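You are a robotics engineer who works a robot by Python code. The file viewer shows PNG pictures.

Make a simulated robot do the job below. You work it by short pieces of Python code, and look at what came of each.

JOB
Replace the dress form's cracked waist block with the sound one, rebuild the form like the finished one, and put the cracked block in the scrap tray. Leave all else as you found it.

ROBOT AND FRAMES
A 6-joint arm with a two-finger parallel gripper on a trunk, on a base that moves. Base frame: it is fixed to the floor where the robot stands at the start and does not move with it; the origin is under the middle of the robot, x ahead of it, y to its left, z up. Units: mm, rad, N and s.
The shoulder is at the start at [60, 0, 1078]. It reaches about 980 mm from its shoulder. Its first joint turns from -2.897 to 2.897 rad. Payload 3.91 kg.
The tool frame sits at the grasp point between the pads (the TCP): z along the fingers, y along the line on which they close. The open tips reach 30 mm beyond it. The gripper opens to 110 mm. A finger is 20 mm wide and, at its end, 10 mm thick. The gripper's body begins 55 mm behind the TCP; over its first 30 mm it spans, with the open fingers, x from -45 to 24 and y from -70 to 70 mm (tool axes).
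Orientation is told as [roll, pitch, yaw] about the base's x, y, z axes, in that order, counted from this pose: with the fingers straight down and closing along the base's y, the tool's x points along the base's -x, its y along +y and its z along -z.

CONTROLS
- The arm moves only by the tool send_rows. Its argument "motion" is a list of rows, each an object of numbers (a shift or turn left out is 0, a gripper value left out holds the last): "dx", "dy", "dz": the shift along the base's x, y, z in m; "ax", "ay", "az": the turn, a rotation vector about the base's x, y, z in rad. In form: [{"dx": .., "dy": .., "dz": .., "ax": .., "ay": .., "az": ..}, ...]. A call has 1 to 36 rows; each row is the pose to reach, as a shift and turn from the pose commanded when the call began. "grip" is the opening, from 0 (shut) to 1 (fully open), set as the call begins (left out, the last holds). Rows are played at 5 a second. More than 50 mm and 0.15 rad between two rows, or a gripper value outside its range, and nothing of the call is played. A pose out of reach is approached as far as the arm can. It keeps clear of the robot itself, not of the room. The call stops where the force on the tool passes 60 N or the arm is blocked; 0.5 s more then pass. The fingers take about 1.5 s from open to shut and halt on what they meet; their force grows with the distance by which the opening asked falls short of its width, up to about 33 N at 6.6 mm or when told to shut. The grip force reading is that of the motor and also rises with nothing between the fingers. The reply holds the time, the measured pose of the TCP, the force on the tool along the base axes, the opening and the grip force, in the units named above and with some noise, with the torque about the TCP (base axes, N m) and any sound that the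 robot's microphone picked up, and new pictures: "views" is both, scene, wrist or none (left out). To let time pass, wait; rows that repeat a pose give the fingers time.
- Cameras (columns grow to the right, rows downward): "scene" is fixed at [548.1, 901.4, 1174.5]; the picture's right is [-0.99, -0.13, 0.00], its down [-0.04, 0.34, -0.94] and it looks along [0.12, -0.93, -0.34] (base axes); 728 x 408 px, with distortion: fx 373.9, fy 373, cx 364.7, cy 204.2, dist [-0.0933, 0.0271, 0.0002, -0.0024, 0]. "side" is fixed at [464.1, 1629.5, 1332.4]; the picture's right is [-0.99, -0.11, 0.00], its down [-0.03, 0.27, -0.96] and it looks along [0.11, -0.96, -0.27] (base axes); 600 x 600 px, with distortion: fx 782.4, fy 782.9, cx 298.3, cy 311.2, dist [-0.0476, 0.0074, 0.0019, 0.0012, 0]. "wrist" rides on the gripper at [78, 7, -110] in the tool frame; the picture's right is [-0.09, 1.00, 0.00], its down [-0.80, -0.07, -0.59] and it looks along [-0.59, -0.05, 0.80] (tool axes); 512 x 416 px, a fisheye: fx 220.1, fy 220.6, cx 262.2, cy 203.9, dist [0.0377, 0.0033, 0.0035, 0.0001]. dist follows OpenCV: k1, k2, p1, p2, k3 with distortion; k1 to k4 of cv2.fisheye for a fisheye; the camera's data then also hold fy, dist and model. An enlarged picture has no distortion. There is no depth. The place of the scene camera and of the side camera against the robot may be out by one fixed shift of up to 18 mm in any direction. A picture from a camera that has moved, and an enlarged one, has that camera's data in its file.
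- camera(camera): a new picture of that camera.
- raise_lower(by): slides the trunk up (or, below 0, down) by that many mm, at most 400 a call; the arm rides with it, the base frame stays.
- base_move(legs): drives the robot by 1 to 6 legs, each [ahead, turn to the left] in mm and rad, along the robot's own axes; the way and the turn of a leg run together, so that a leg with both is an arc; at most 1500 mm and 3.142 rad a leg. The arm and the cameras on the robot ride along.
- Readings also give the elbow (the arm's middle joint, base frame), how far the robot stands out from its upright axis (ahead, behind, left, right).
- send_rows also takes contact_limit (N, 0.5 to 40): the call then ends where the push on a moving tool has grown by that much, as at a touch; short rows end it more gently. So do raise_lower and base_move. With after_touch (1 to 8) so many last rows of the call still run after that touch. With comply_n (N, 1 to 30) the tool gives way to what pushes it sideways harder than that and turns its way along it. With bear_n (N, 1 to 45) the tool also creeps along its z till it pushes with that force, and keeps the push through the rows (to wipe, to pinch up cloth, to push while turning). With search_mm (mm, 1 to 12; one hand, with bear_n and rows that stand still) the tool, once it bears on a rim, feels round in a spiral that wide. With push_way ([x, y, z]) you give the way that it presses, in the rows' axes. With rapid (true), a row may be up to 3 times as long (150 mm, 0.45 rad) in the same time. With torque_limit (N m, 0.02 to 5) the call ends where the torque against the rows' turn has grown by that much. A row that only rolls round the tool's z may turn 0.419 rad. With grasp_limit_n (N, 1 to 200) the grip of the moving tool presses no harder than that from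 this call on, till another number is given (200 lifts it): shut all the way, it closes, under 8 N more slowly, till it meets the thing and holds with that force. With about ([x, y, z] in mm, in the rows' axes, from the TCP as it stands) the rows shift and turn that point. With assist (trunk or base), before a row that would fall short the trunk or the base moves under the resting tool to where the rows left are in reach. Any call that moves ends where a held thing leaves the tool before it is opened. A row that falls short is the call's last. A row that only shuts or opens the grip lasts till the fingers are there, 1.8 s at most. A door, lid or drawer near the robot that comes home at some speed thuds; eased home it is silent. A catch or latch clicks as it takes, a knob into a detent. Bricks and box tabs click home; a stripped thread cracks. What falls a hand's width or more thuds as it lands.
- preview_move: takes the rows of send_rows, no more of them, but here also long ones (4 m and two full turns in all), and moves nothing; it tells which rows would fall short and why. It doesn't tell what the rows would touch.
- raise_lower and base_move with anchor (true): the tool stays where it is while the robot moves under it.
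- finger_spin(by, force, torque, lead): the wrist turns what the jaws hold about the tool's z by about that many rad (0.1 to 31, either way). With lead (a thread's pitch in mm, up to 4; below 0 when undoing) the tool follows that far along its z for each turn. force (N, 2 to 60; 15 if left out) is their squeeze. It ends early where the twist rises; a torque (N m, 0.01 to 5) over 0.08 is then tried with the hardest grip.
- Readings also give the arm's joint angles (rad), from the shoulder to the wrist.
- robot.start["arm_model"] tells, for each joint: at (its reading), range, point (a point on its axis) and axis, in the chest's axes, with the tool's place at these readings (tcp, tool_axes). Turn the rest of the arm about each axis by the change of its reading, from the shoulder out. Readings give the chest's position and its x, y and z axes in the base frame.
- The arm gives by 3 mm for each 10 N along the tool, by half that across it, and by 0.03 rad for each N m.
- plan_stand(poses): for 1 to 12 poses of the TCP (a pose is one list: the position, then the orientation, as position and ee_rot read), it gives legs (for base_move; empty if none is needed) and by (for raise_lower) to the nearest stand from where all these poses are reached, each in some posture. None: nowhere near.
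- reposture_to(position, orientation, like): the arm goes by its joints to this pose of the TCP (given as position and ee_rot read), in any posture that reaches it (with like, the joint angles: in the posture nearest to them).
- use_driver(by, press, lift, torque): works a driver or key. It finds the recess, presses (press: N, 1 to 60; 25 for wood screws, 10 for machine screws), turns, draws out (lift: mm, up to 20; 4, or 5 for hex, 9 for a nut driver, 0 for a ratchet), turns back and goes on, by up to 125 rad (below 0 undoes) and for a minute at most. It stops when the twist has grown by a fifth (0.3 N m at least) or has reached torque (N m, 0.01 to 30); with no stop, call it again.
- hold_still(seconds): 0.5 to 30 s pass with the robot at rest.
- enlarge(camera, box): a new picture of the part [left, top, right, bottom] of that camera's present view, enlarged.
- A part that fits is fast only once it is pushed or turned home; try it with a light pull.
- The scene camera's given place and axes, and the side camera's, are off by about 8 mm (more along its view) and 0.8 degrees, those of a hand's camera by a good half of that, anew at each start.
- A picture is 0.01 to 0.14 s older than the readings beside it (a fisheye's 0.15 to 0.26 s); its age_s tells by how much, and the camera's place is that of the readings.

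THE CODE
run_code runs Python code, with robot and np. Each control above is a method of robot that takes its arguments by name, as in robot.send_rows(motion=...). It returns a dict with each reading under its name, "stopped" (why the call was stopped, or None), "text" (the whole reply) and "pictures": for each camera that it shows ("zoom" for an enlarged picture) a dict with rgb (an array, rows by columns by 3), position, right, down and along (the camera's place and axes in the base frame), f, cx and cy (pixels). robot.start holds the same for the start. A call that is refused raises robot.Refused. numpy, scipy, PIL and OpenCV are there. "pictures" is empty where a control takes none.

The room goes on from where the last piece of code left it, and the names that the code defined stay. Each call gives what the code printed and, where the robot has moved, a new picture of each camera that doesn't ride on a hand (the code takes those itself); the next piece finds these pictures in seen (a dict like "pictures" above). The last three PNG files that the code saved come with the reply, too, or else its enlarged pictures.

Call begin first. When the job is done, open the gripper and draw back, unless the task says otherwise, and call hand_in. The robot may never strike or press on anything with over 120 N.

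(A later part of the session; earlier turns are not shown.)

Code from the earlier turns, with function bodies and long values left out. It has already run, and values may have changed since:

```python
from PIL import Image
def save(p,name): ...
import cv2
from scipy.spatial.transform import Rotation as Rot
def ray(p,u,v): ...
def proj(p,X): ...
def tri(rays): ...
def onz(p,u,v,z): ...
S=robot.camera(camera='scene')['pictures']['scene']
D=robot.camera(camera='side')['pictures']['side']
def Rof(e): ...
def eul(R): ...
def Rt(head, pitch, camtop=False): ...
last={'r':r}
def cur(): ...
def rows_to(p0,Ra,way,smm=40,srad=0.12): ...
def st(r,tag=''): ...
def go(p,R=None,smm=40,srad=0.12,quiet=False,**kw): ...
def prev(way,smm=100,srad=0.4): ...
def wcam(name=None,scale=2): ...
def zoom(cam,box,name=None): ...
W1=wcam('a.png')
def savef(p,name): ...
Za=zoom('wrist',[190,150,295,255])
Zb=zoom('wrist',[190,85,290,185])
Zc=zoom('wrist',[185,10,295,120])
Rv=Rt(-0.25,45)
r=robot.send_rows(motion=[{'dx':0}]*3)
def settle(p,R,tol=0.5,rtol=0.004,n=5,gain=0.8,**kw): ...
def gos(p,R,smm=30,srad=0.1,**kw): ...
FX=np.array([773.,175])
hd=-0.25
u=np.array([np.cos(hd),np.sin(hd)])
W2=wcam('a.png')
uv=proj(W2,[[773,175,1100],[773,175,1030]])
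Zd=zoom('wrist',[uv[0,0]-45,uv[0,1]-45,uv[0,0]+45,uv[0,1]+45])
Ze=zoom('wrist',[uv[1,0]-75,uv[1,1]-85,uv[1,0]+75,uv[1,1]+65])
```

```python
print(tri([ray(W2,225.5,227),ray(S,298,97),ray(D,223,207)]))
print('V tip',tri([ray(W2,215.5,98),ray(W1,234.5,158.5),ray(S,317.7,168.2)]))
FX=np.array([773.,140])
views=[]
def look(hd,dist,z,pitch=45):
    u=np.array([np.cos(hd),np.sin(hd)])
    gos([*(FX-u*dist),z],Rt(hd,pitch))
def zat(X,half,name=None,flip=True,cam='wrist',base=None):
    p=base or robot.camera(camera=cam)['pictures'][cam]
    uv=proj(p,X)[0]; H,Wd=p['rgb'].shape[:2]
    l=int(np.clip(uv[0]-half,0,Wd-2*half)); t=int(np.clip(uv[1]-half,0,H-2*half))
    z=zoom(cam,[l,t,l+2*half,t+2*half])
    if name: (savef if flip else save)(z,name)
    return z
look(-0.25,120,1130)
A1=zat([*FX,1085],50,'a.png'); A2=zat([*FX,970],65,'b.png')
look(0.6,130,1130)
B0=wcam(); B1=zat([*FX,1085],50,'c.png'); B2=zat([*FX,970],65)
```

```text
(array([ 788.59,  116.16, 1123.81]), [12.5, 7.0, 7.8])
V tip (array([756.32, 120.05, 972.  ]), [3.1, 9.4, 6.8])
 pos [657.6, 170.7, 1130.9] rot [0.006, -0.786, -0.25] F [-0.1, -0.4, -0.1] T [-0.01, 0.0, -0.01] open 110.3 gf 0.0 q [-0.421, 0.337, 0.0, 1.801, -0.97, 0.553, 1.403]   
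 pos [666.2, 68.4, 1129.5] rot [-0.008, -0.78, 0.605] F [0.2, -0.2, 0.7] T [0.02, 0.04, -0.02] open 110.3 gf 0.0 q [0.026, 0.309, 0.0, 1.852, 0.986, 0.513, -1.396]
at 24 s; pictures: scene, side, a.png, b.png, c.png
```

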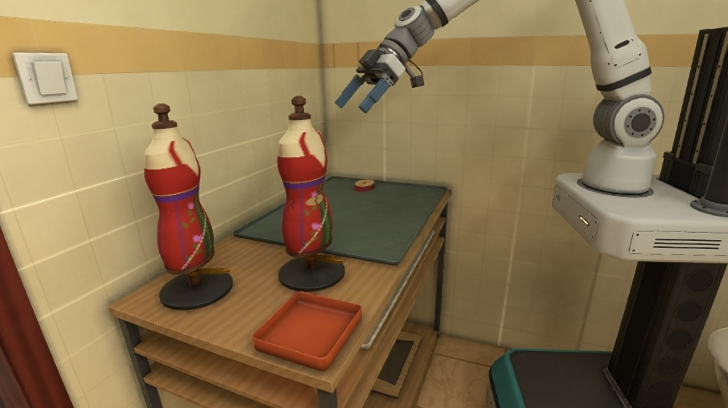

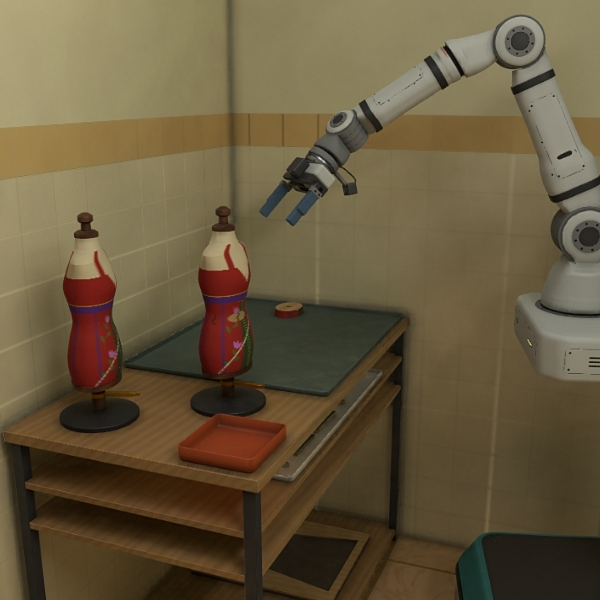

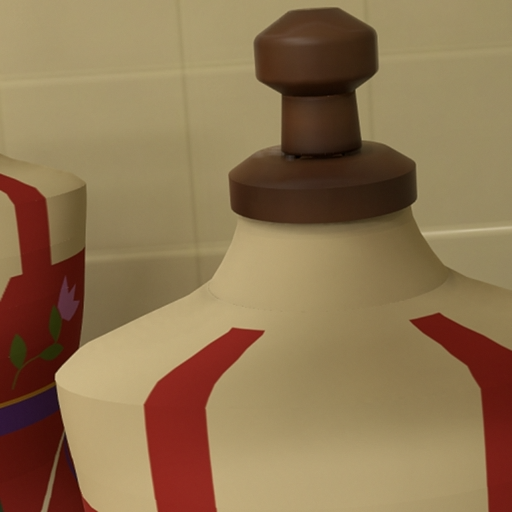

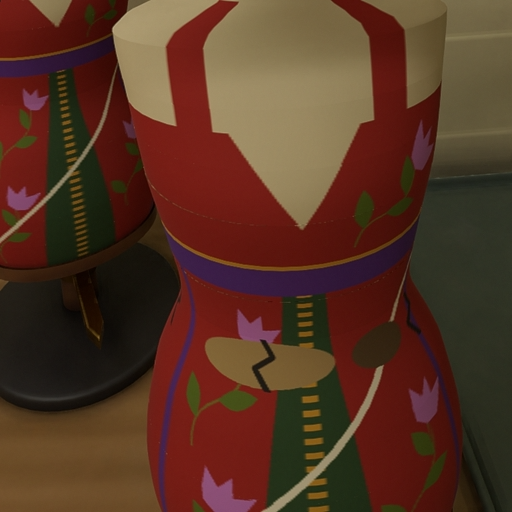

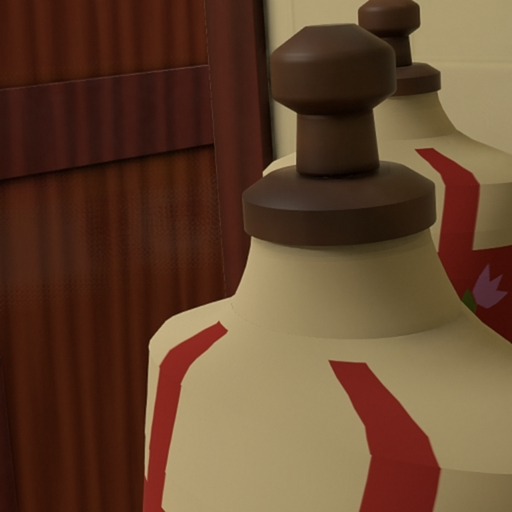

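```python
def rf(p,u,v):
    H,Wd=p['rgb'].shape[:2]; return ray(p,Wd-1-u,H-1-v)
def onzf(p,u,v,z):
    o,d=rf(p,u,v); return o+d*(z-o[2])/d[2]
for n,a,b in [('knob top',(313,11),(332,28)),('collar mid',(323,180),(340,200)),('strapL in',(264,330),(227,328)),('strapL out',(233,328),(220,321)),('strapR in',(411,320),(329,361)),('strapR out',(440,314),(365,362)),('strapR shoulder in',(481,388),(371,454))]:
    print(n,tri([rf(A1,*a),rf(B1,*b)]))
savef(B2,'a.png')
print(A1['f'],A1['position'],B1['position'])
```

```text
knob top (array([ 779.37,  118.59, 1139.64]), [0.9, 0.9])
collar mid (array([ 779.52,  118.58, 1097.35]), [0.3, 0.3])
strapL in (array([ 761.96,  142.1 , 1067.36]), [0.0, 0.0])
strapL out (array([ 767.96,  148.06, 1066.77]), [0.2, 0.2])
strapR in (array([ 751.61,  108.72, 1067.28]), [0.1, 0.1])
strapR out (array([ 752.83,  100.58, 1067.4 ]), [0.2, 0.2])
strapR shoulder in (array([ 743.38,   95.42, 1051.21]), [0.2, 0.2])
1071.0 [ 527.9  210.  1153.9] [ 551.6    1.3 1151. ]
at 24 s; pictures: a.png
```

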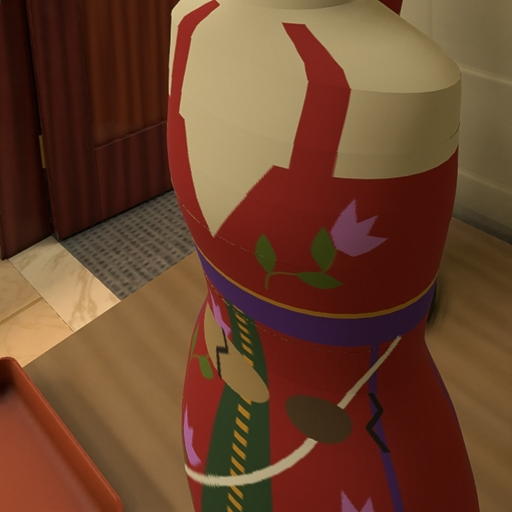

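```python
FX=np.array([779.5,118.6]); HS=np.radians(72.5)
u=np.array([np.cos(HS),np.sin(HS)])
prev([([*(FX-u*150),1100],Rt(HS,45)),([*(FX-u*150),1000],Rt(HS,40))])
print(robot.plan_stand(poses=[[*(FX-u*10),1170]+list(eul(Rt(HS,45))),[*(FX-u*10),900]+list(eul(Rt(HS,45))),[700,-300,740]+list(eul(Rt(HS,45)))])['text'])
look(HS,150,1100)
C0=wcam('a.png'); C1=zat([*FX,1050],55,'b.png'); C2=zat([*FX,940],60,'c.png')
```

```text
every row is in reach
legs: [[0.0, -0.464], [167.7, 0.0], [0.0, 0.464]]
by: 0.0
 pos [734.8, -25.0, 1100.3] rot [0.001, -0.787, 1.265] F [-0.9, 0.1, -0.2] T [0.01, 0.0, 0.0] open 110.3 gf 0.0 q [0.253, 0.733, 0.0, 1.225, 0.834, 1.267, -1.819]
at 28 s; pictures: scene, side, a.png, b.png, c.png
```

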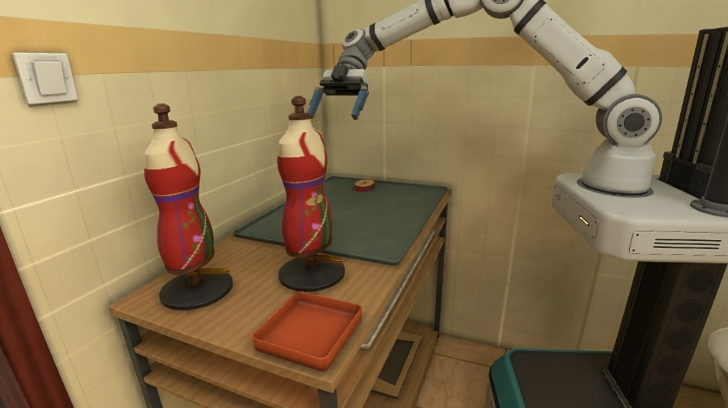

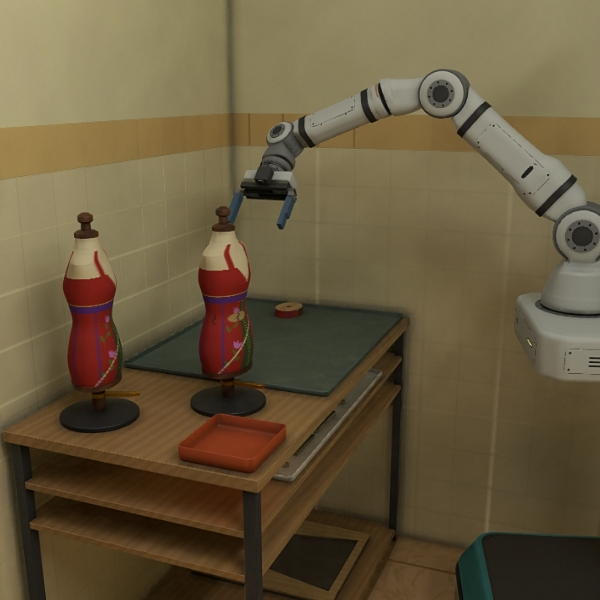

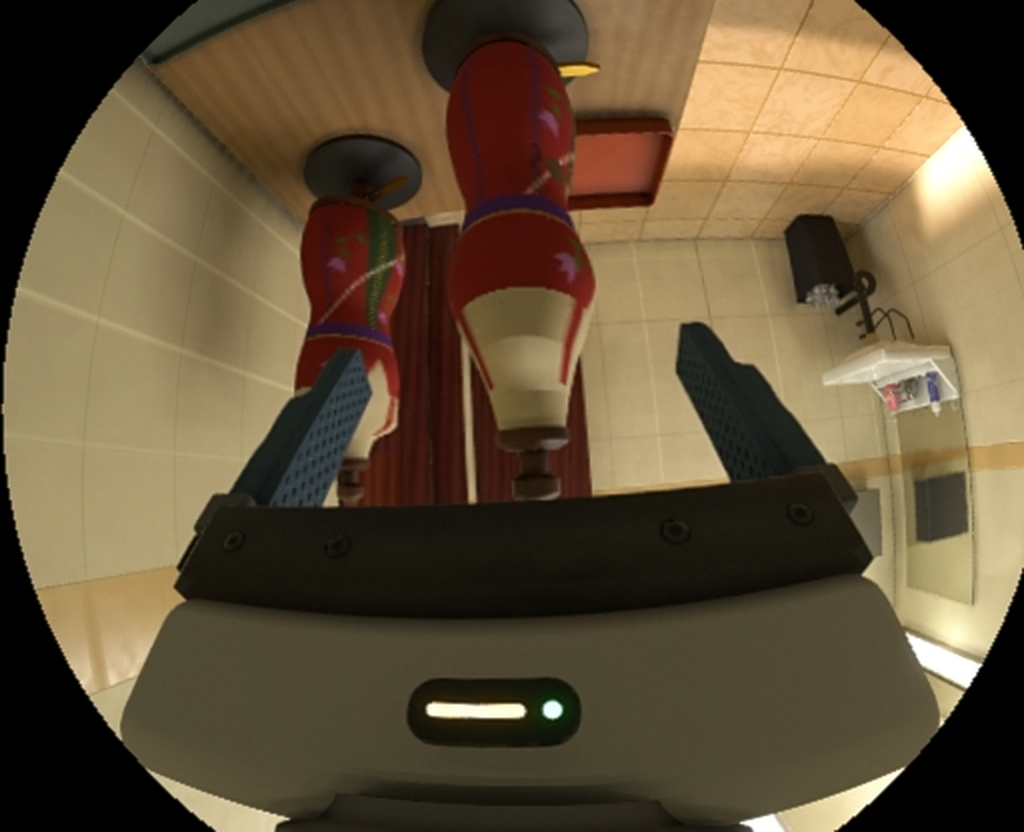

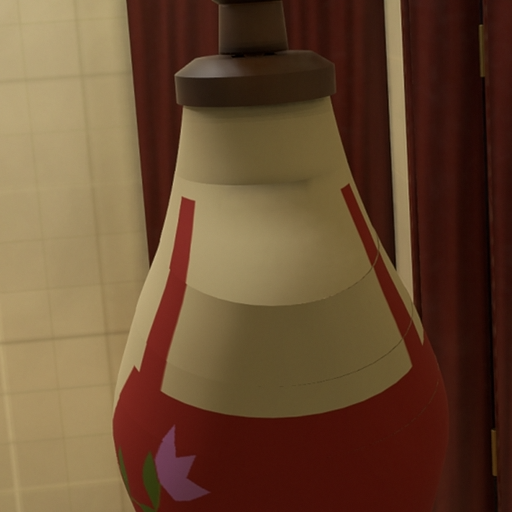

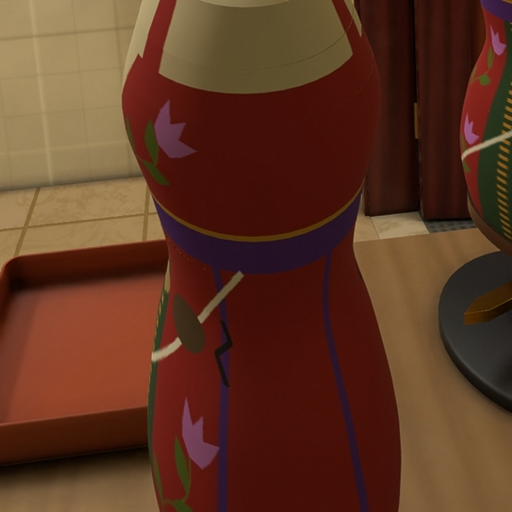

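```python
from PIL import ImageDraw
def rect(p,O,e1,e2,r1,r2,s=4,grid=10,lab=True):
    a=np.arange(r1[0],r1[1],1/s); b=np.arange(r2[1],r2[0],-1/s)
    A,B=np.meshgrid(a,b)
    X=np.array(O,float)+A.reshape(-1,1)*np.array(e1)+B.reshape(-1,1)*np.array(e2)
    Xc=(X-p['position'])@np.array([p['right'],p['down'],p['along']]).T
    if p.get('model') in('fisheye','radial'): uv=proj(p,X)
    else: uv=np.c_[p['f']*Xc[:,0]/Xc[:,2]+p['cx'],p['f']*Xc[:,1]/Xc[:,2]+p['cy']]
    im=cv2.remap(np.ascontiguousarray(p['rgb']),uv[:,0].reshape(A.shape).astype(np.float32),uv[:,1].reshape(A.shape).astype(np.float32),cv2.INTER_CUBIC)
    I=Image.fromarray(im); d=ImageDraw.Draw(I)
    if lab:
        for t in range(int(np.ceil(r1[0]/grid))*grid,int(r1[1]),grid):
            x=(t-r1[0])*s; d.line([x,0,x,8],fill='cyan'); d.text((x-8,9),str(t),fill='cyan')
        for t in range(int(np.ceil(r2[0]/grid))*grid,int(r2[1]),grid):
            y=(r2[1]-t)*s; d.line([0,y,8,y],fill='cyan'); d.text((10,y-5),str(t),fill='cyan')
    return I
def cat(ims,name,vert=False):
    if vert:
        I=Image.new('RGB',(max(i.width for i in ims),sum(i.height for i in ims))); y=0
        for i in ims: I.paste(i,(0,y)); y+=i.height
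    else:
        I=Image.new('RGB',(sum(i.width for i in ims),max(i.height for i in ims))); x=0
        for i in ims: I.paste(i,(x,0)); x+=i.width
    I.save(name)
UM=np.array([np.cos(HS),np.sin(HS),0]); UB=np.array([np.sin(HS),-np.cos(HS),0]); UZ=np.array([0,0,1.])  # major axis (to +y), back direction
SV={}
for zc in (1070,1010,950,890):
    look(HS,140,zc+12,pitch=30)
    SV[zc]=zat([*FX,zc],52)
    print(SV[zc]['position'])
ims=[rect(SV[zc],[*FX,0],UB,UZ,(-70,70),(zc-30,zc+30),s=5) for zc in SV]
cat(ims,'a.png',True)
cat([Image.fromarray(SV[zc]['rgb'][::-1,::-1]) for zc in (1070,1010)],'b.png')
cat([Image.fromarray(SV[zc]['rgb'][::-1,::-1]) for zc in (950,890)],'c.png')
```

```text
pos [737.2, -15.8, 1083.0] rot [0.002, -1.05, 1.268] F [-0.8, -0.3, -0.3] T [0.0, -0.01, 0.0] open 110.3 gf 0.0 q [0.288, 0.791, 0.0, 1.292, 1.114, 1.316, -2.018]   
[ 690.9 -139.9 1068.7]
 pos [737.5, -15.4, 1022.5] rot [-0.001, -1.043, 1.273] F [-0.4, 0.0, 1.4] T [0.01, -0.02, -0.01] open 110.3 gf 0.1 q [0.286, 0.862, 0.0, 1.328, 1.136, 1.265, -2.121]   
[ 690.1 -140.4 1009.6]
 pos [738.0, -15.4, 961.7] rot [0.01, -1.053, 1.257] F [-0.7, 0.2, -1.0] T [0.04, 0.01, 0.0] open 110.3 gf 0.1 q [0.29, 0.951, 0.0, 1.342, 1.175, 1.225, -2.215]   
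[ 688.8 -140.6  948.7]
 pos [737.7, -15.8, 901.7] rot [0.01, -1.051, 1.256] F [-0.4, 0.5, -0.1] T [0.0, 0.0, -0.04] open 110.3 gf 0.0 q [0.29, 1.051, 0.0, 1.319, 1.204, 1.196, -2.29]   
[ 688.7 -140.4  888.9]
at 43 s; pictures: scene, side, a.png, b.png, c.png
```

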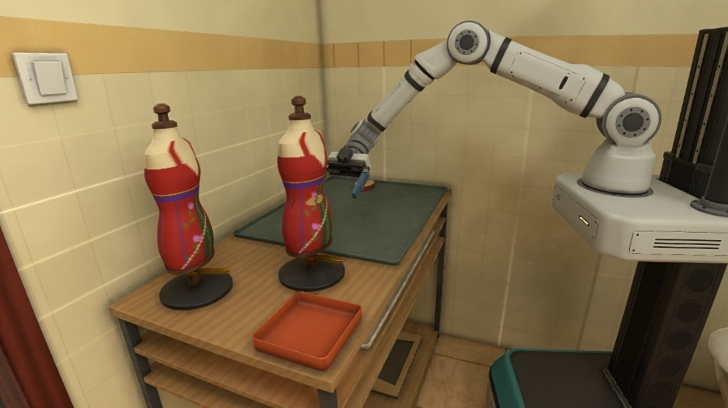

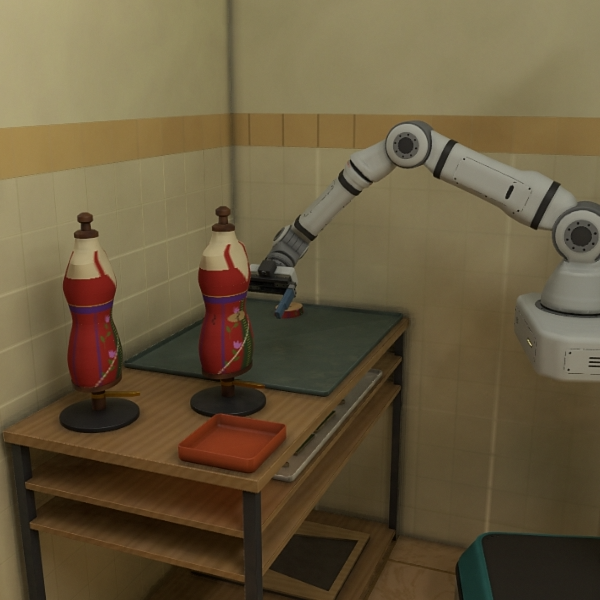

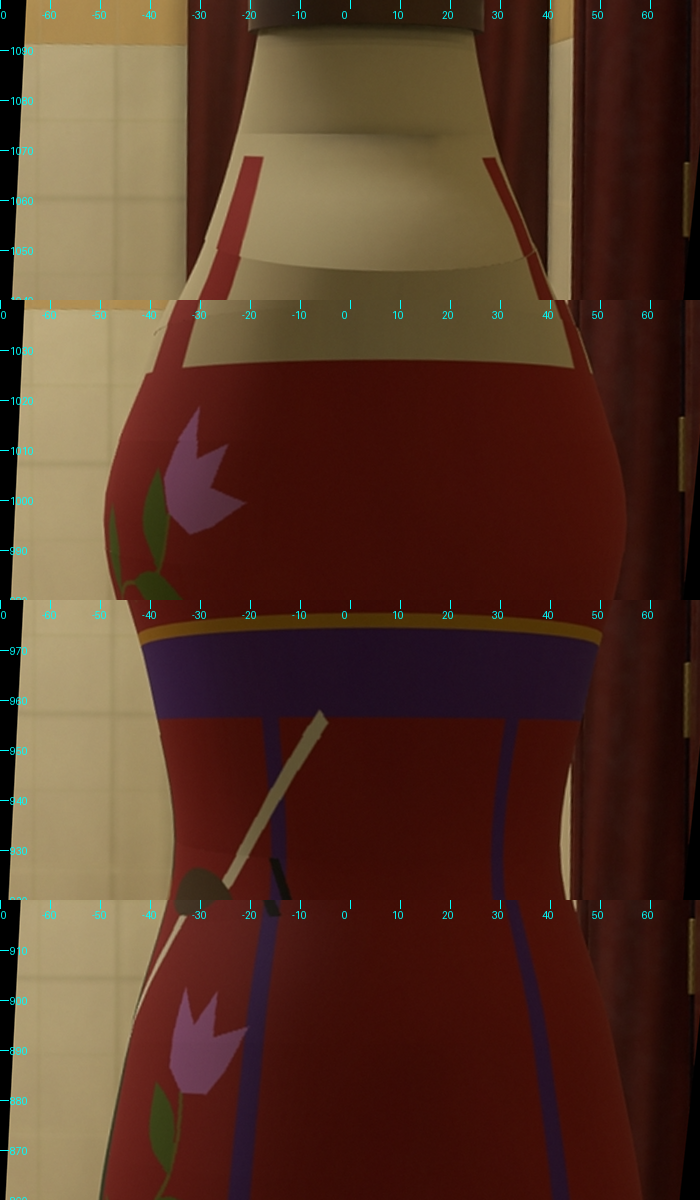

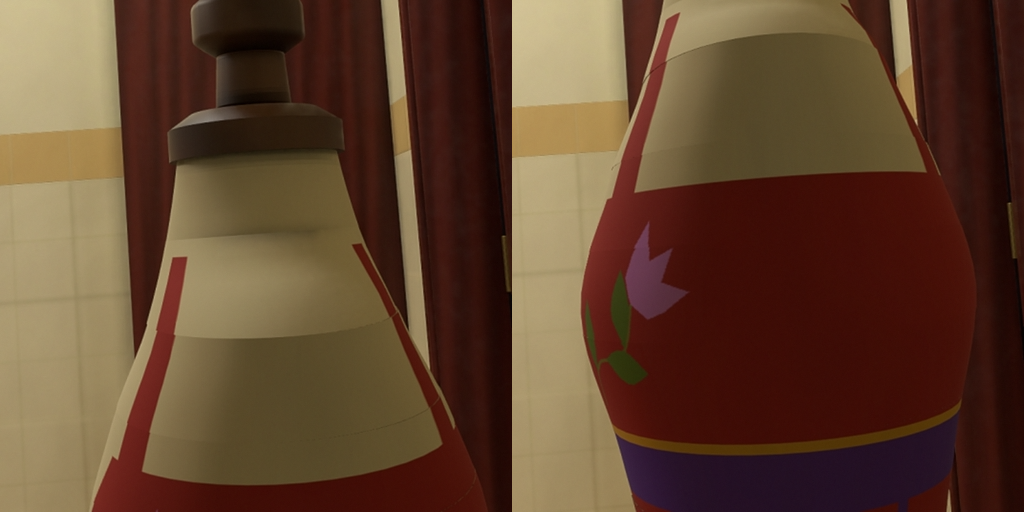

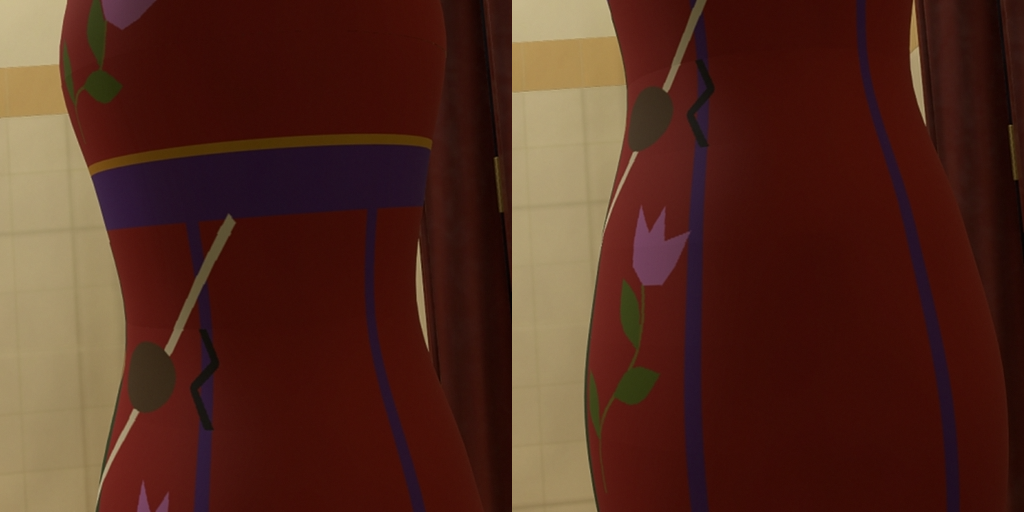

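```python
SZ={}
for zc in (920,970,1020,1070):
    look(HS,110,zc+12,pitch=30)
    base=wcam()
    SZ[zc]=[zat(np.array([*FX,zc])+UB*o,36,base=base) for o in (-28,34)]
def rect2(zc,s=8):
    return [rect(SZ[zc][0],[*FX,0],UB,UZ,(-55,-5),(zc-25,zc+25),s=s,grid=5),rect(SZ[zc][1],[*FX,0],UB,UZ,(10,60),(zc-25,zc+25),s=s,grid=5)]
def hp(I):
    a=np.asarray(I).astype(np.float32); g=cv2.GaussianBlur(a,(0,0),sigmaX=4,sigmaY=0.8); b=cv2.GaussianBlur(a,(0,0),sigmaX=4,sigmaY=6)
    return Image.fromarray(np.clip(a*1.3+(g-b)*12,0,255).astype(np.uint8))
rowsI=[]
for zc in (1070,1020,970,920):
    l,rr=rect2(zc); I=Image.new('RGB',(l.width*2,l.height)); I.paste(hp(l),(0,0)); I.paste(hp(rr),(l.width,0)); rowsI.append(I)
cat(rowsI[:2],'a.png',True); cat(rowsI[2:],'b.png',True)
```

```text
pos [747.6, 13.5, 932.5] rot [0.0, -1.047, 1.265] F [-0.4, 0.2, 0.7] T [-0.01, 0.05, 0.0] open 110.3 gf 0.0 q [0.241, 1.004, 0.0, 1.326, 1.213, 1.175, -2.239]   
 pos [748.3, 14.1, 980.7] rot [-0.001, -1.047, 1.258] F [0.5, -0.4, 0.5] T [-0.03, -0.04, 0.01] open 110.3 gf 0.1 q [0.241, 0.922, 0.0, 1.339, 1.19, 1.194, -2.168]   
 pos [746.7, 13.6, 1032.1] rot [0.006, -1.047, 1.261] F [-0.3, 0.7, 0.1] T [0.0, 0.02, 0.05] open 110.3 gf 0.1 q [0.241, 0.852, 0.0, 1.321, 1.155, 1.236, -2.08]   
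 pos [747.8, 13.5, 1082.0] rot [-0.002, -1.044, 1.265] F [-0.7, 0.1, 0.2] T [0.02, -0.02, -0.01] open 110.3 gf 0.1 q [0.239, 0.789, 0.0, 1.293, 1.127, 1.271, -1.997]
at 56 s; pictures: scene, side, a.png, b.png
```

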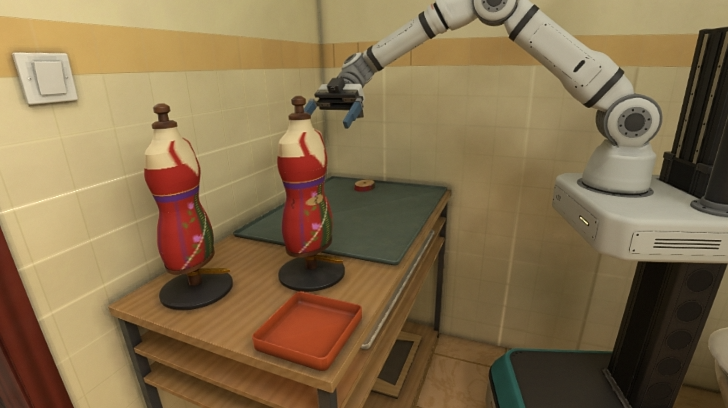

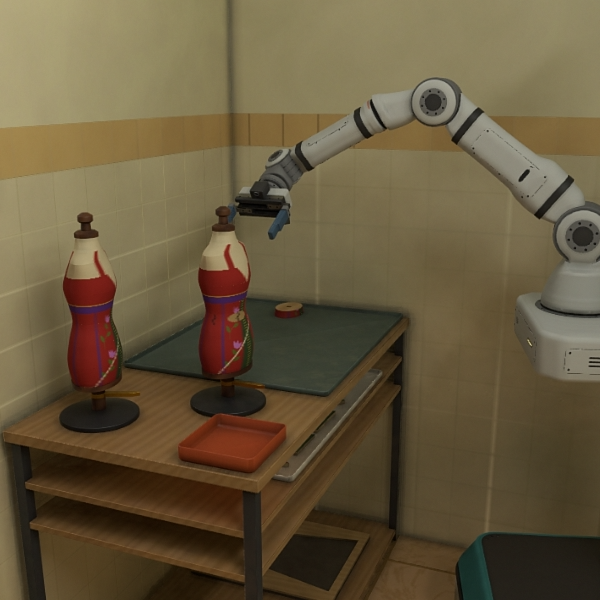

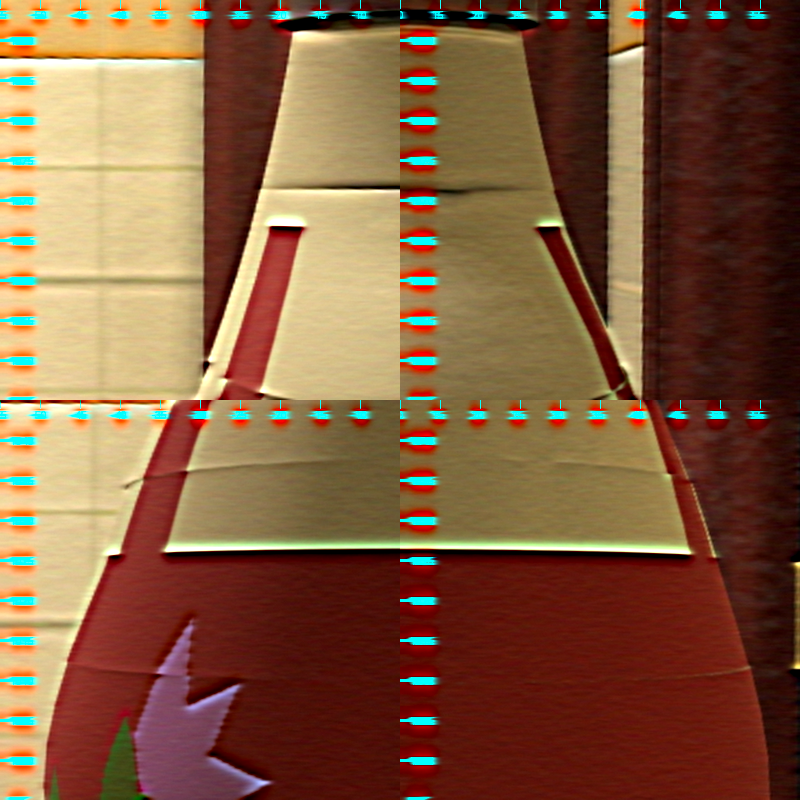

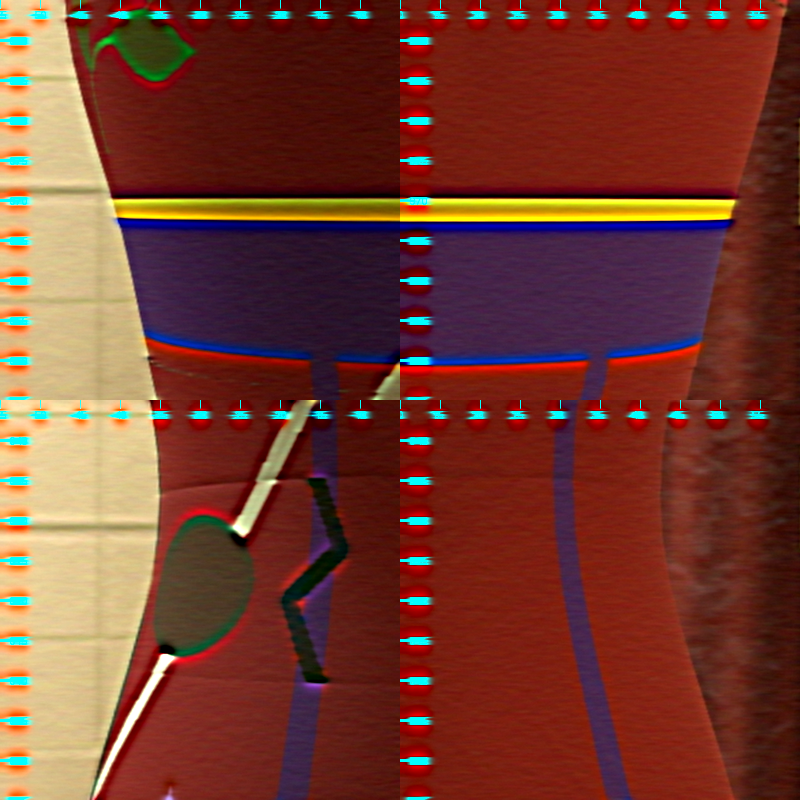

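```python
def hold(s=0.5):
    r=robot.hold_still(seconds=s); last['r']=r; return r
T=[]
P0=np.array([*FX,982])-UM*130; Rr=Rt(HS,30)
for off in ([0,0,30],[0,0,-30],UB*30,-UB*30,-UM*30,[0,0,30]):
    go(P0+np.array(off),Rr,quiet=True); go(P0,Rr,smm=10,quiet=True); r=hold()
    z=zat([*FX,970],50); T.append((z,r))
    I=rect(z,np.array([*FX,0])-UM*40,UB,UZ,(-45,45),(930,1010),s=6,lab=False)
    g=np.asarray(I.convert('L')).astype(np.float32)
    if len(T)==1: g0=g
    sh,q=cv2.phaseCorrelate(g0.copy(),g.copy(),cv2.createHanningWindow(g.shape[::-1],cv2.CV_32F))
    print(np.array(off),np.array(r['position'])-P0,r['ee_rot'],r['joint angles'],'shift mm',np.array(sh)/6,round(q,2))
```

```text
[ 0  0 30] [ 0.29  0.98 -3.3 ] [-0.002, -1.045, 1.275] [0.269, 0.927, 0.0, 1.335, 1.166, 1.225, -2.183] shift mm [ 0. -0.] 1.0
[  0   0 -30] [ 1.89  1.48 -0.9 ] [-0.003, -1.048, 1.266] [0.269, 0.923, 0.0, 1.333, 1.169, 1.22, -2.175] shift mm [-2.38 -0.29] 0.79
[28.61 -9.02  0.  ] [ 0.49 -0.32 -0.5 ] [-0.003, -1.048, 1.266] [0.271, 0.922, 0.0, 1.337, 1.168, 1.222, -2.176] shift mm [-1.97  1.04] 0.84
[-28.61   9.02  -0.  ] [-1.31 -0.42 -0.4 ] [-0.002, -1.047, 1.265] [0.272, 0.915, 0.0, 1.346, 1.169, 1.222, -2.182] shift mm [-1.42 -0.21] 0.73
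[ -9.02 -28.61  -0.  ] [-0.91 -1.72  0.2 ] [0.0, -1.046, 1.264] [0.274, 0.918, 0.0, 1.34, 1.166, 1.223, -2.178] shift mm [-1.82  0.15] 0.85
[ 0  0 30] [ 1.19 -1.42  0.4 ] [0.0, -1.045, 1.265] [0.272, 0.918, 0.0, 1.34, 1.166, 1.223, -2.178] shift mm [-1.81  0.15] 0.83
at 69 s; pictures: scene, side, 168_zoom.png, 173_zoom.png, 178_zoom.png
```

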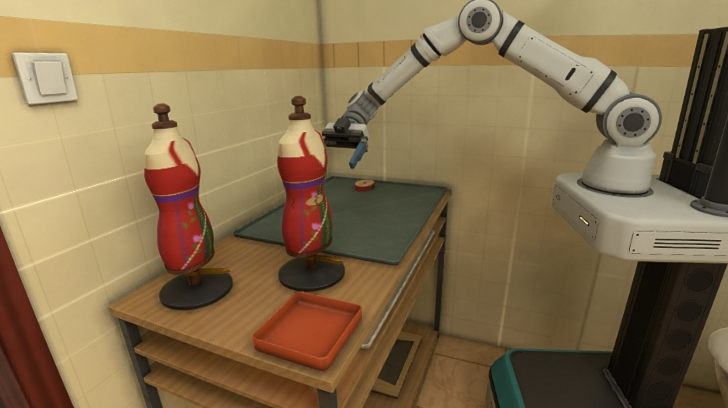

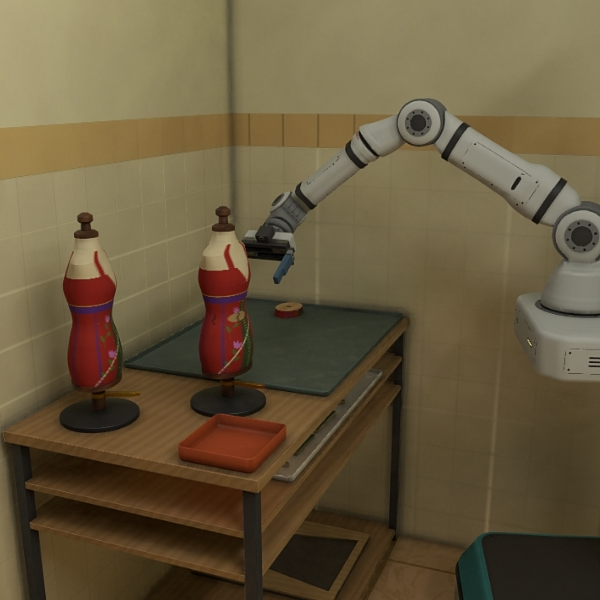

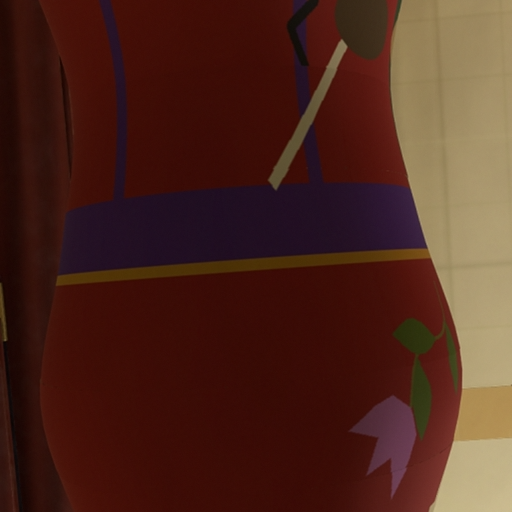

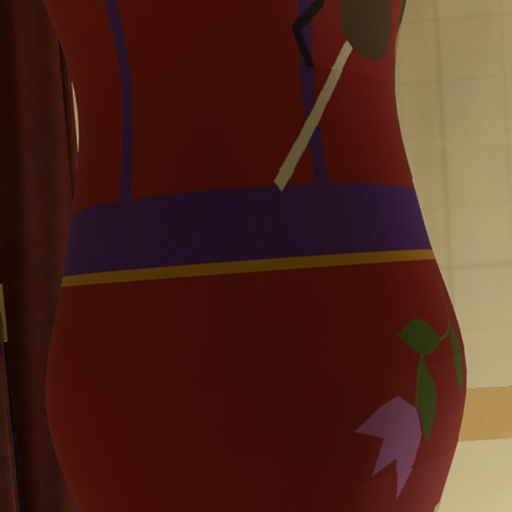

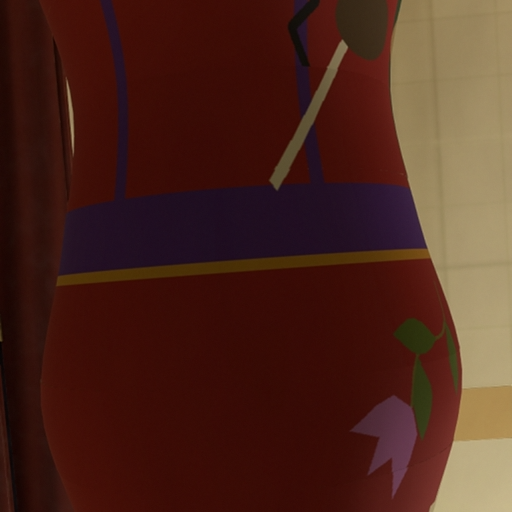

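```python
ims=[rect(T[i][0],[*FX,0],UB,UZ,(-55,-10),(915,1025),s=7,grid=5) for i in (0,1,2,5)]
cat(ims,'a.png')
```

```text
at 69 s; pictures: a.png
```

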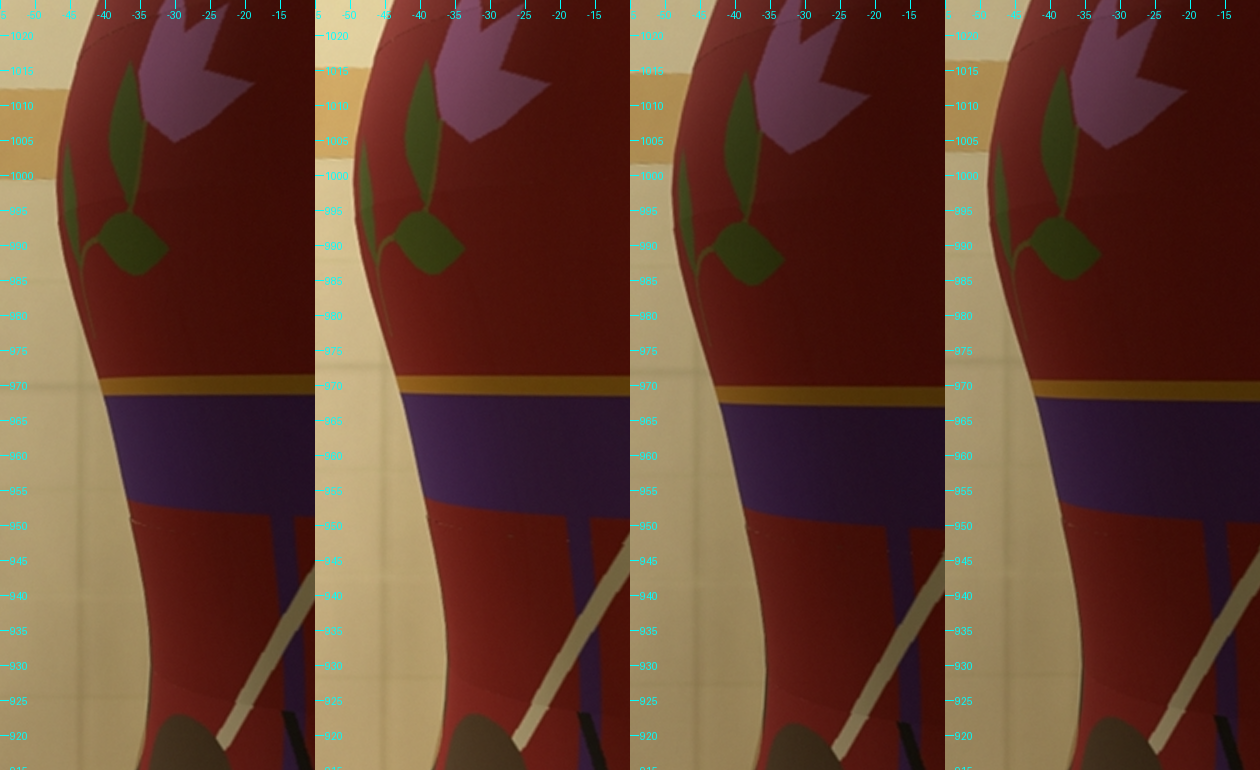

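```python
go([680,-120,1100],Rt(HS,45),quiet=True)
go([450,-100,1150],Rt(0.3,90))
Wf=wcam('a.png')
```

```text
pos [446.3, -102.1, 1152.0] rot [0.001, 0.003, 0.297] F [-0.5, -0.3, 0.0] T [0.02, -0.01, -0.01] open 110.3 gf 0.1 q [0.257, 0.026, 0.0, 1.976, -0.003, 1.143, -0.553]
at 73 s; pictures: scene, side, a.png
```

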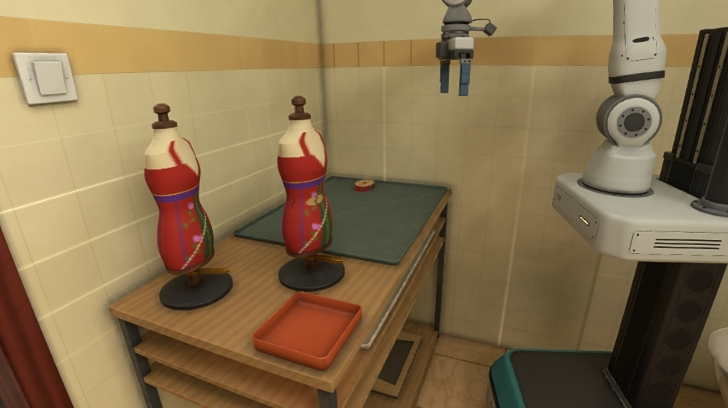

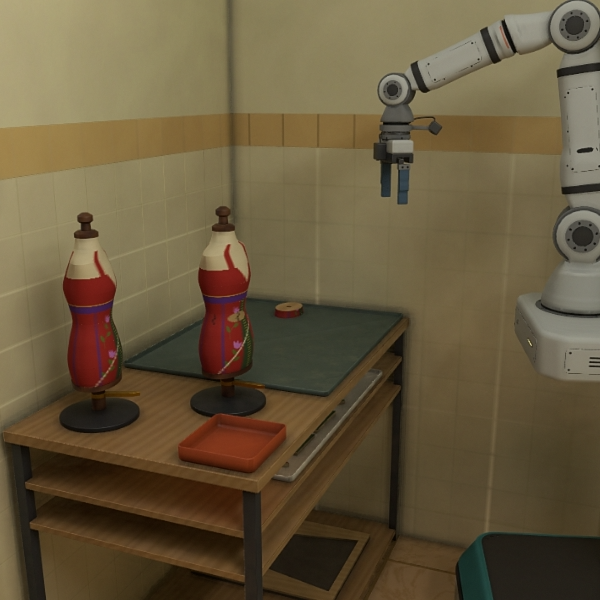

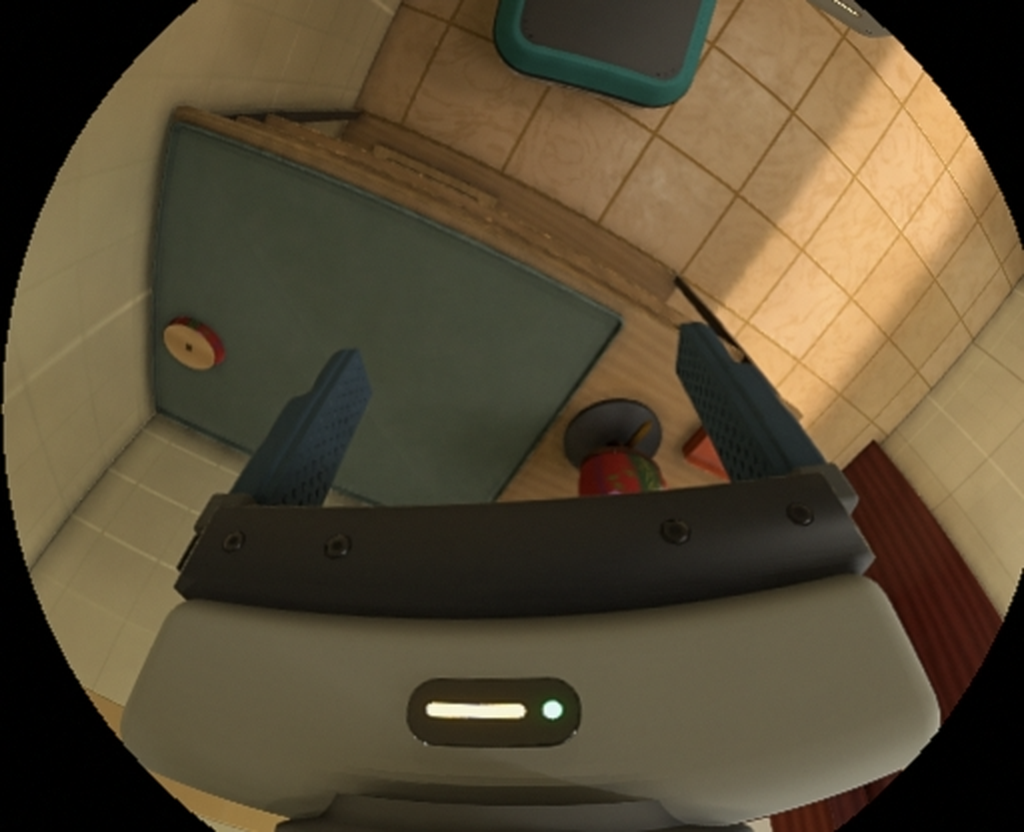

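```python
Nn=np.array([0.968,-0.251,0]); Tt=np.array([0.251,0.968,0])
def nt(X): return np.array([X@Nn,X@Tt,X[2]])
for n,(a,b,z) in {'foot R':(360,115,0),'foot L':(678,280,0),'wall':(400,5,0),'table corner':(180,108,715),'mat c':(621,322,720),'mat far':(176,120,720),'mat back':(157,412,720),'block':(189,347,740),'base corner':(660,105,150)}.items():
    X=onz(Wf,a/2,b/2,z); print(n,X,nt(X))
r=robot.base_move(legs=[[160,-0.25]],contact_limit=15); last['r']=r; print(r['text'])
```

```text
foot R [ 406.86 -564.95    0.  ] [ 535.64 -444.75    0.  ]
foot L [697.83 436.77   0.  ] [565.87 597.95   0.  ]
wall [  96.91 -499.87    0.  ] [ 219.28 -459.55    0.  ]
table corner [ 378.91 -577.44  715.  ] [ 511.72 -463.86  715.  ]
mat c [588.16  63.96 720.  ] [553.28 209.54 720.  ]
mat far [ 394.68 -580.49  720.  ] [ 527.75 -462.84  720.  ]
mat back [ 916.36 -733.23  720.  ] [1071.07 -479.76  720.  ]
block [ 737.06 -586.73  740.  ] [ 860.74 -382.96  740.  ]
base corner [239.53 180.28 150.  ] [186.62 234.63 150.  ]
time_s: 77.1
position: [573.0, -217.9, 1151.3]
ee_rot: [0.003, 0.004, 0.066]
force: [0.6, -0.2, 0.9]
wrist_torque: [0.03, 0.02, -0.01]
opening: 110.3
grip_force: 0.1
joint angles: [0.258, 0.03, 0.0, 1.974, -0.002, 1.143, -0.557]
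elbow: [258.9, -50.4, 1475.5]
trunk travel left (down, up): [-503.0, 107.0]
robot x, y, heading: [163.1, -12.6, -0.239]
stands out: [498.0, 260.0, 263.0, 263.0]
chest position: [161.1, -14.3, 1079.1]
chest axes: [[0.9728, -0.2314, -0.0003], [0.2314, 0.9728, 0.0], [0.0003, -0.0001, 1.0]]
at 77 s; pictures: scene, side
```

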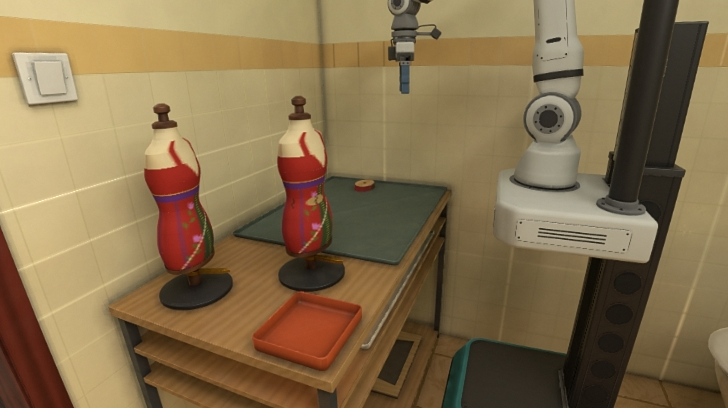

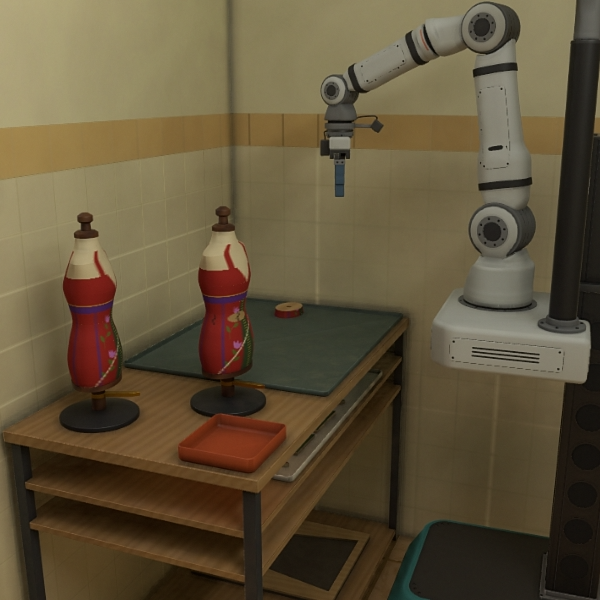

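```python
SB=np.array([742.,-584,738])
go([680,-300,1000],Rt(HS,90,True))
Rb=Rt(HS-np.pi,80)
prev([(SB+UM*90+[0,0,90],Rb),(SB+UM*30+[0,0,10],Rt(HS-np.pi,65))])
go(SB+UM*100+[0,0,110],Rb); hold()
E0=wcam('a.png'); E1=zat(SB,45,'b.png',flip=False)
go(SB+UM*100-UB*150+[0,0,90],Rt(HS-np.pi+0.6,80)); hold()
E2=zat(SB,45,'c.png',flip=False)
```

```text
pos [679.3, -299.2, 999.3] rot [-0.005, -0.002, -1.877] F [0.4, -0.8, -0.2] T [-0.01, -0.03, 0.04] open 110.3 gf 0.0 q [0.298, 0.503, 0.0, 1.758, -0.003, 0.887, 1.347]   
every row is in reach
 pos [772.3, -488.3, 846.4] rot [0.0, -0.169, -1.875] F [0.0, 0.2, -0.1] T [0.01, 0.0, -0.07] open 110.3 gf 0.0 q [0.417, 1.119, 0.0, 1.028, -0.194, 0.946, 1.335]   
 pos [630.3, -442.7, 828.0] rot [0.004, -0.182, -1.272] F [-0.4, 0.7, -0.6] T [-0.02, 0.01, -0.04] open 110.3 gf 0.1 q [0.529, 0.826, 0.0, 1.751, -0.215, 0.412, 0.7]
at 85 s; pictures: scene, side, a.png, b.png, c.png
```

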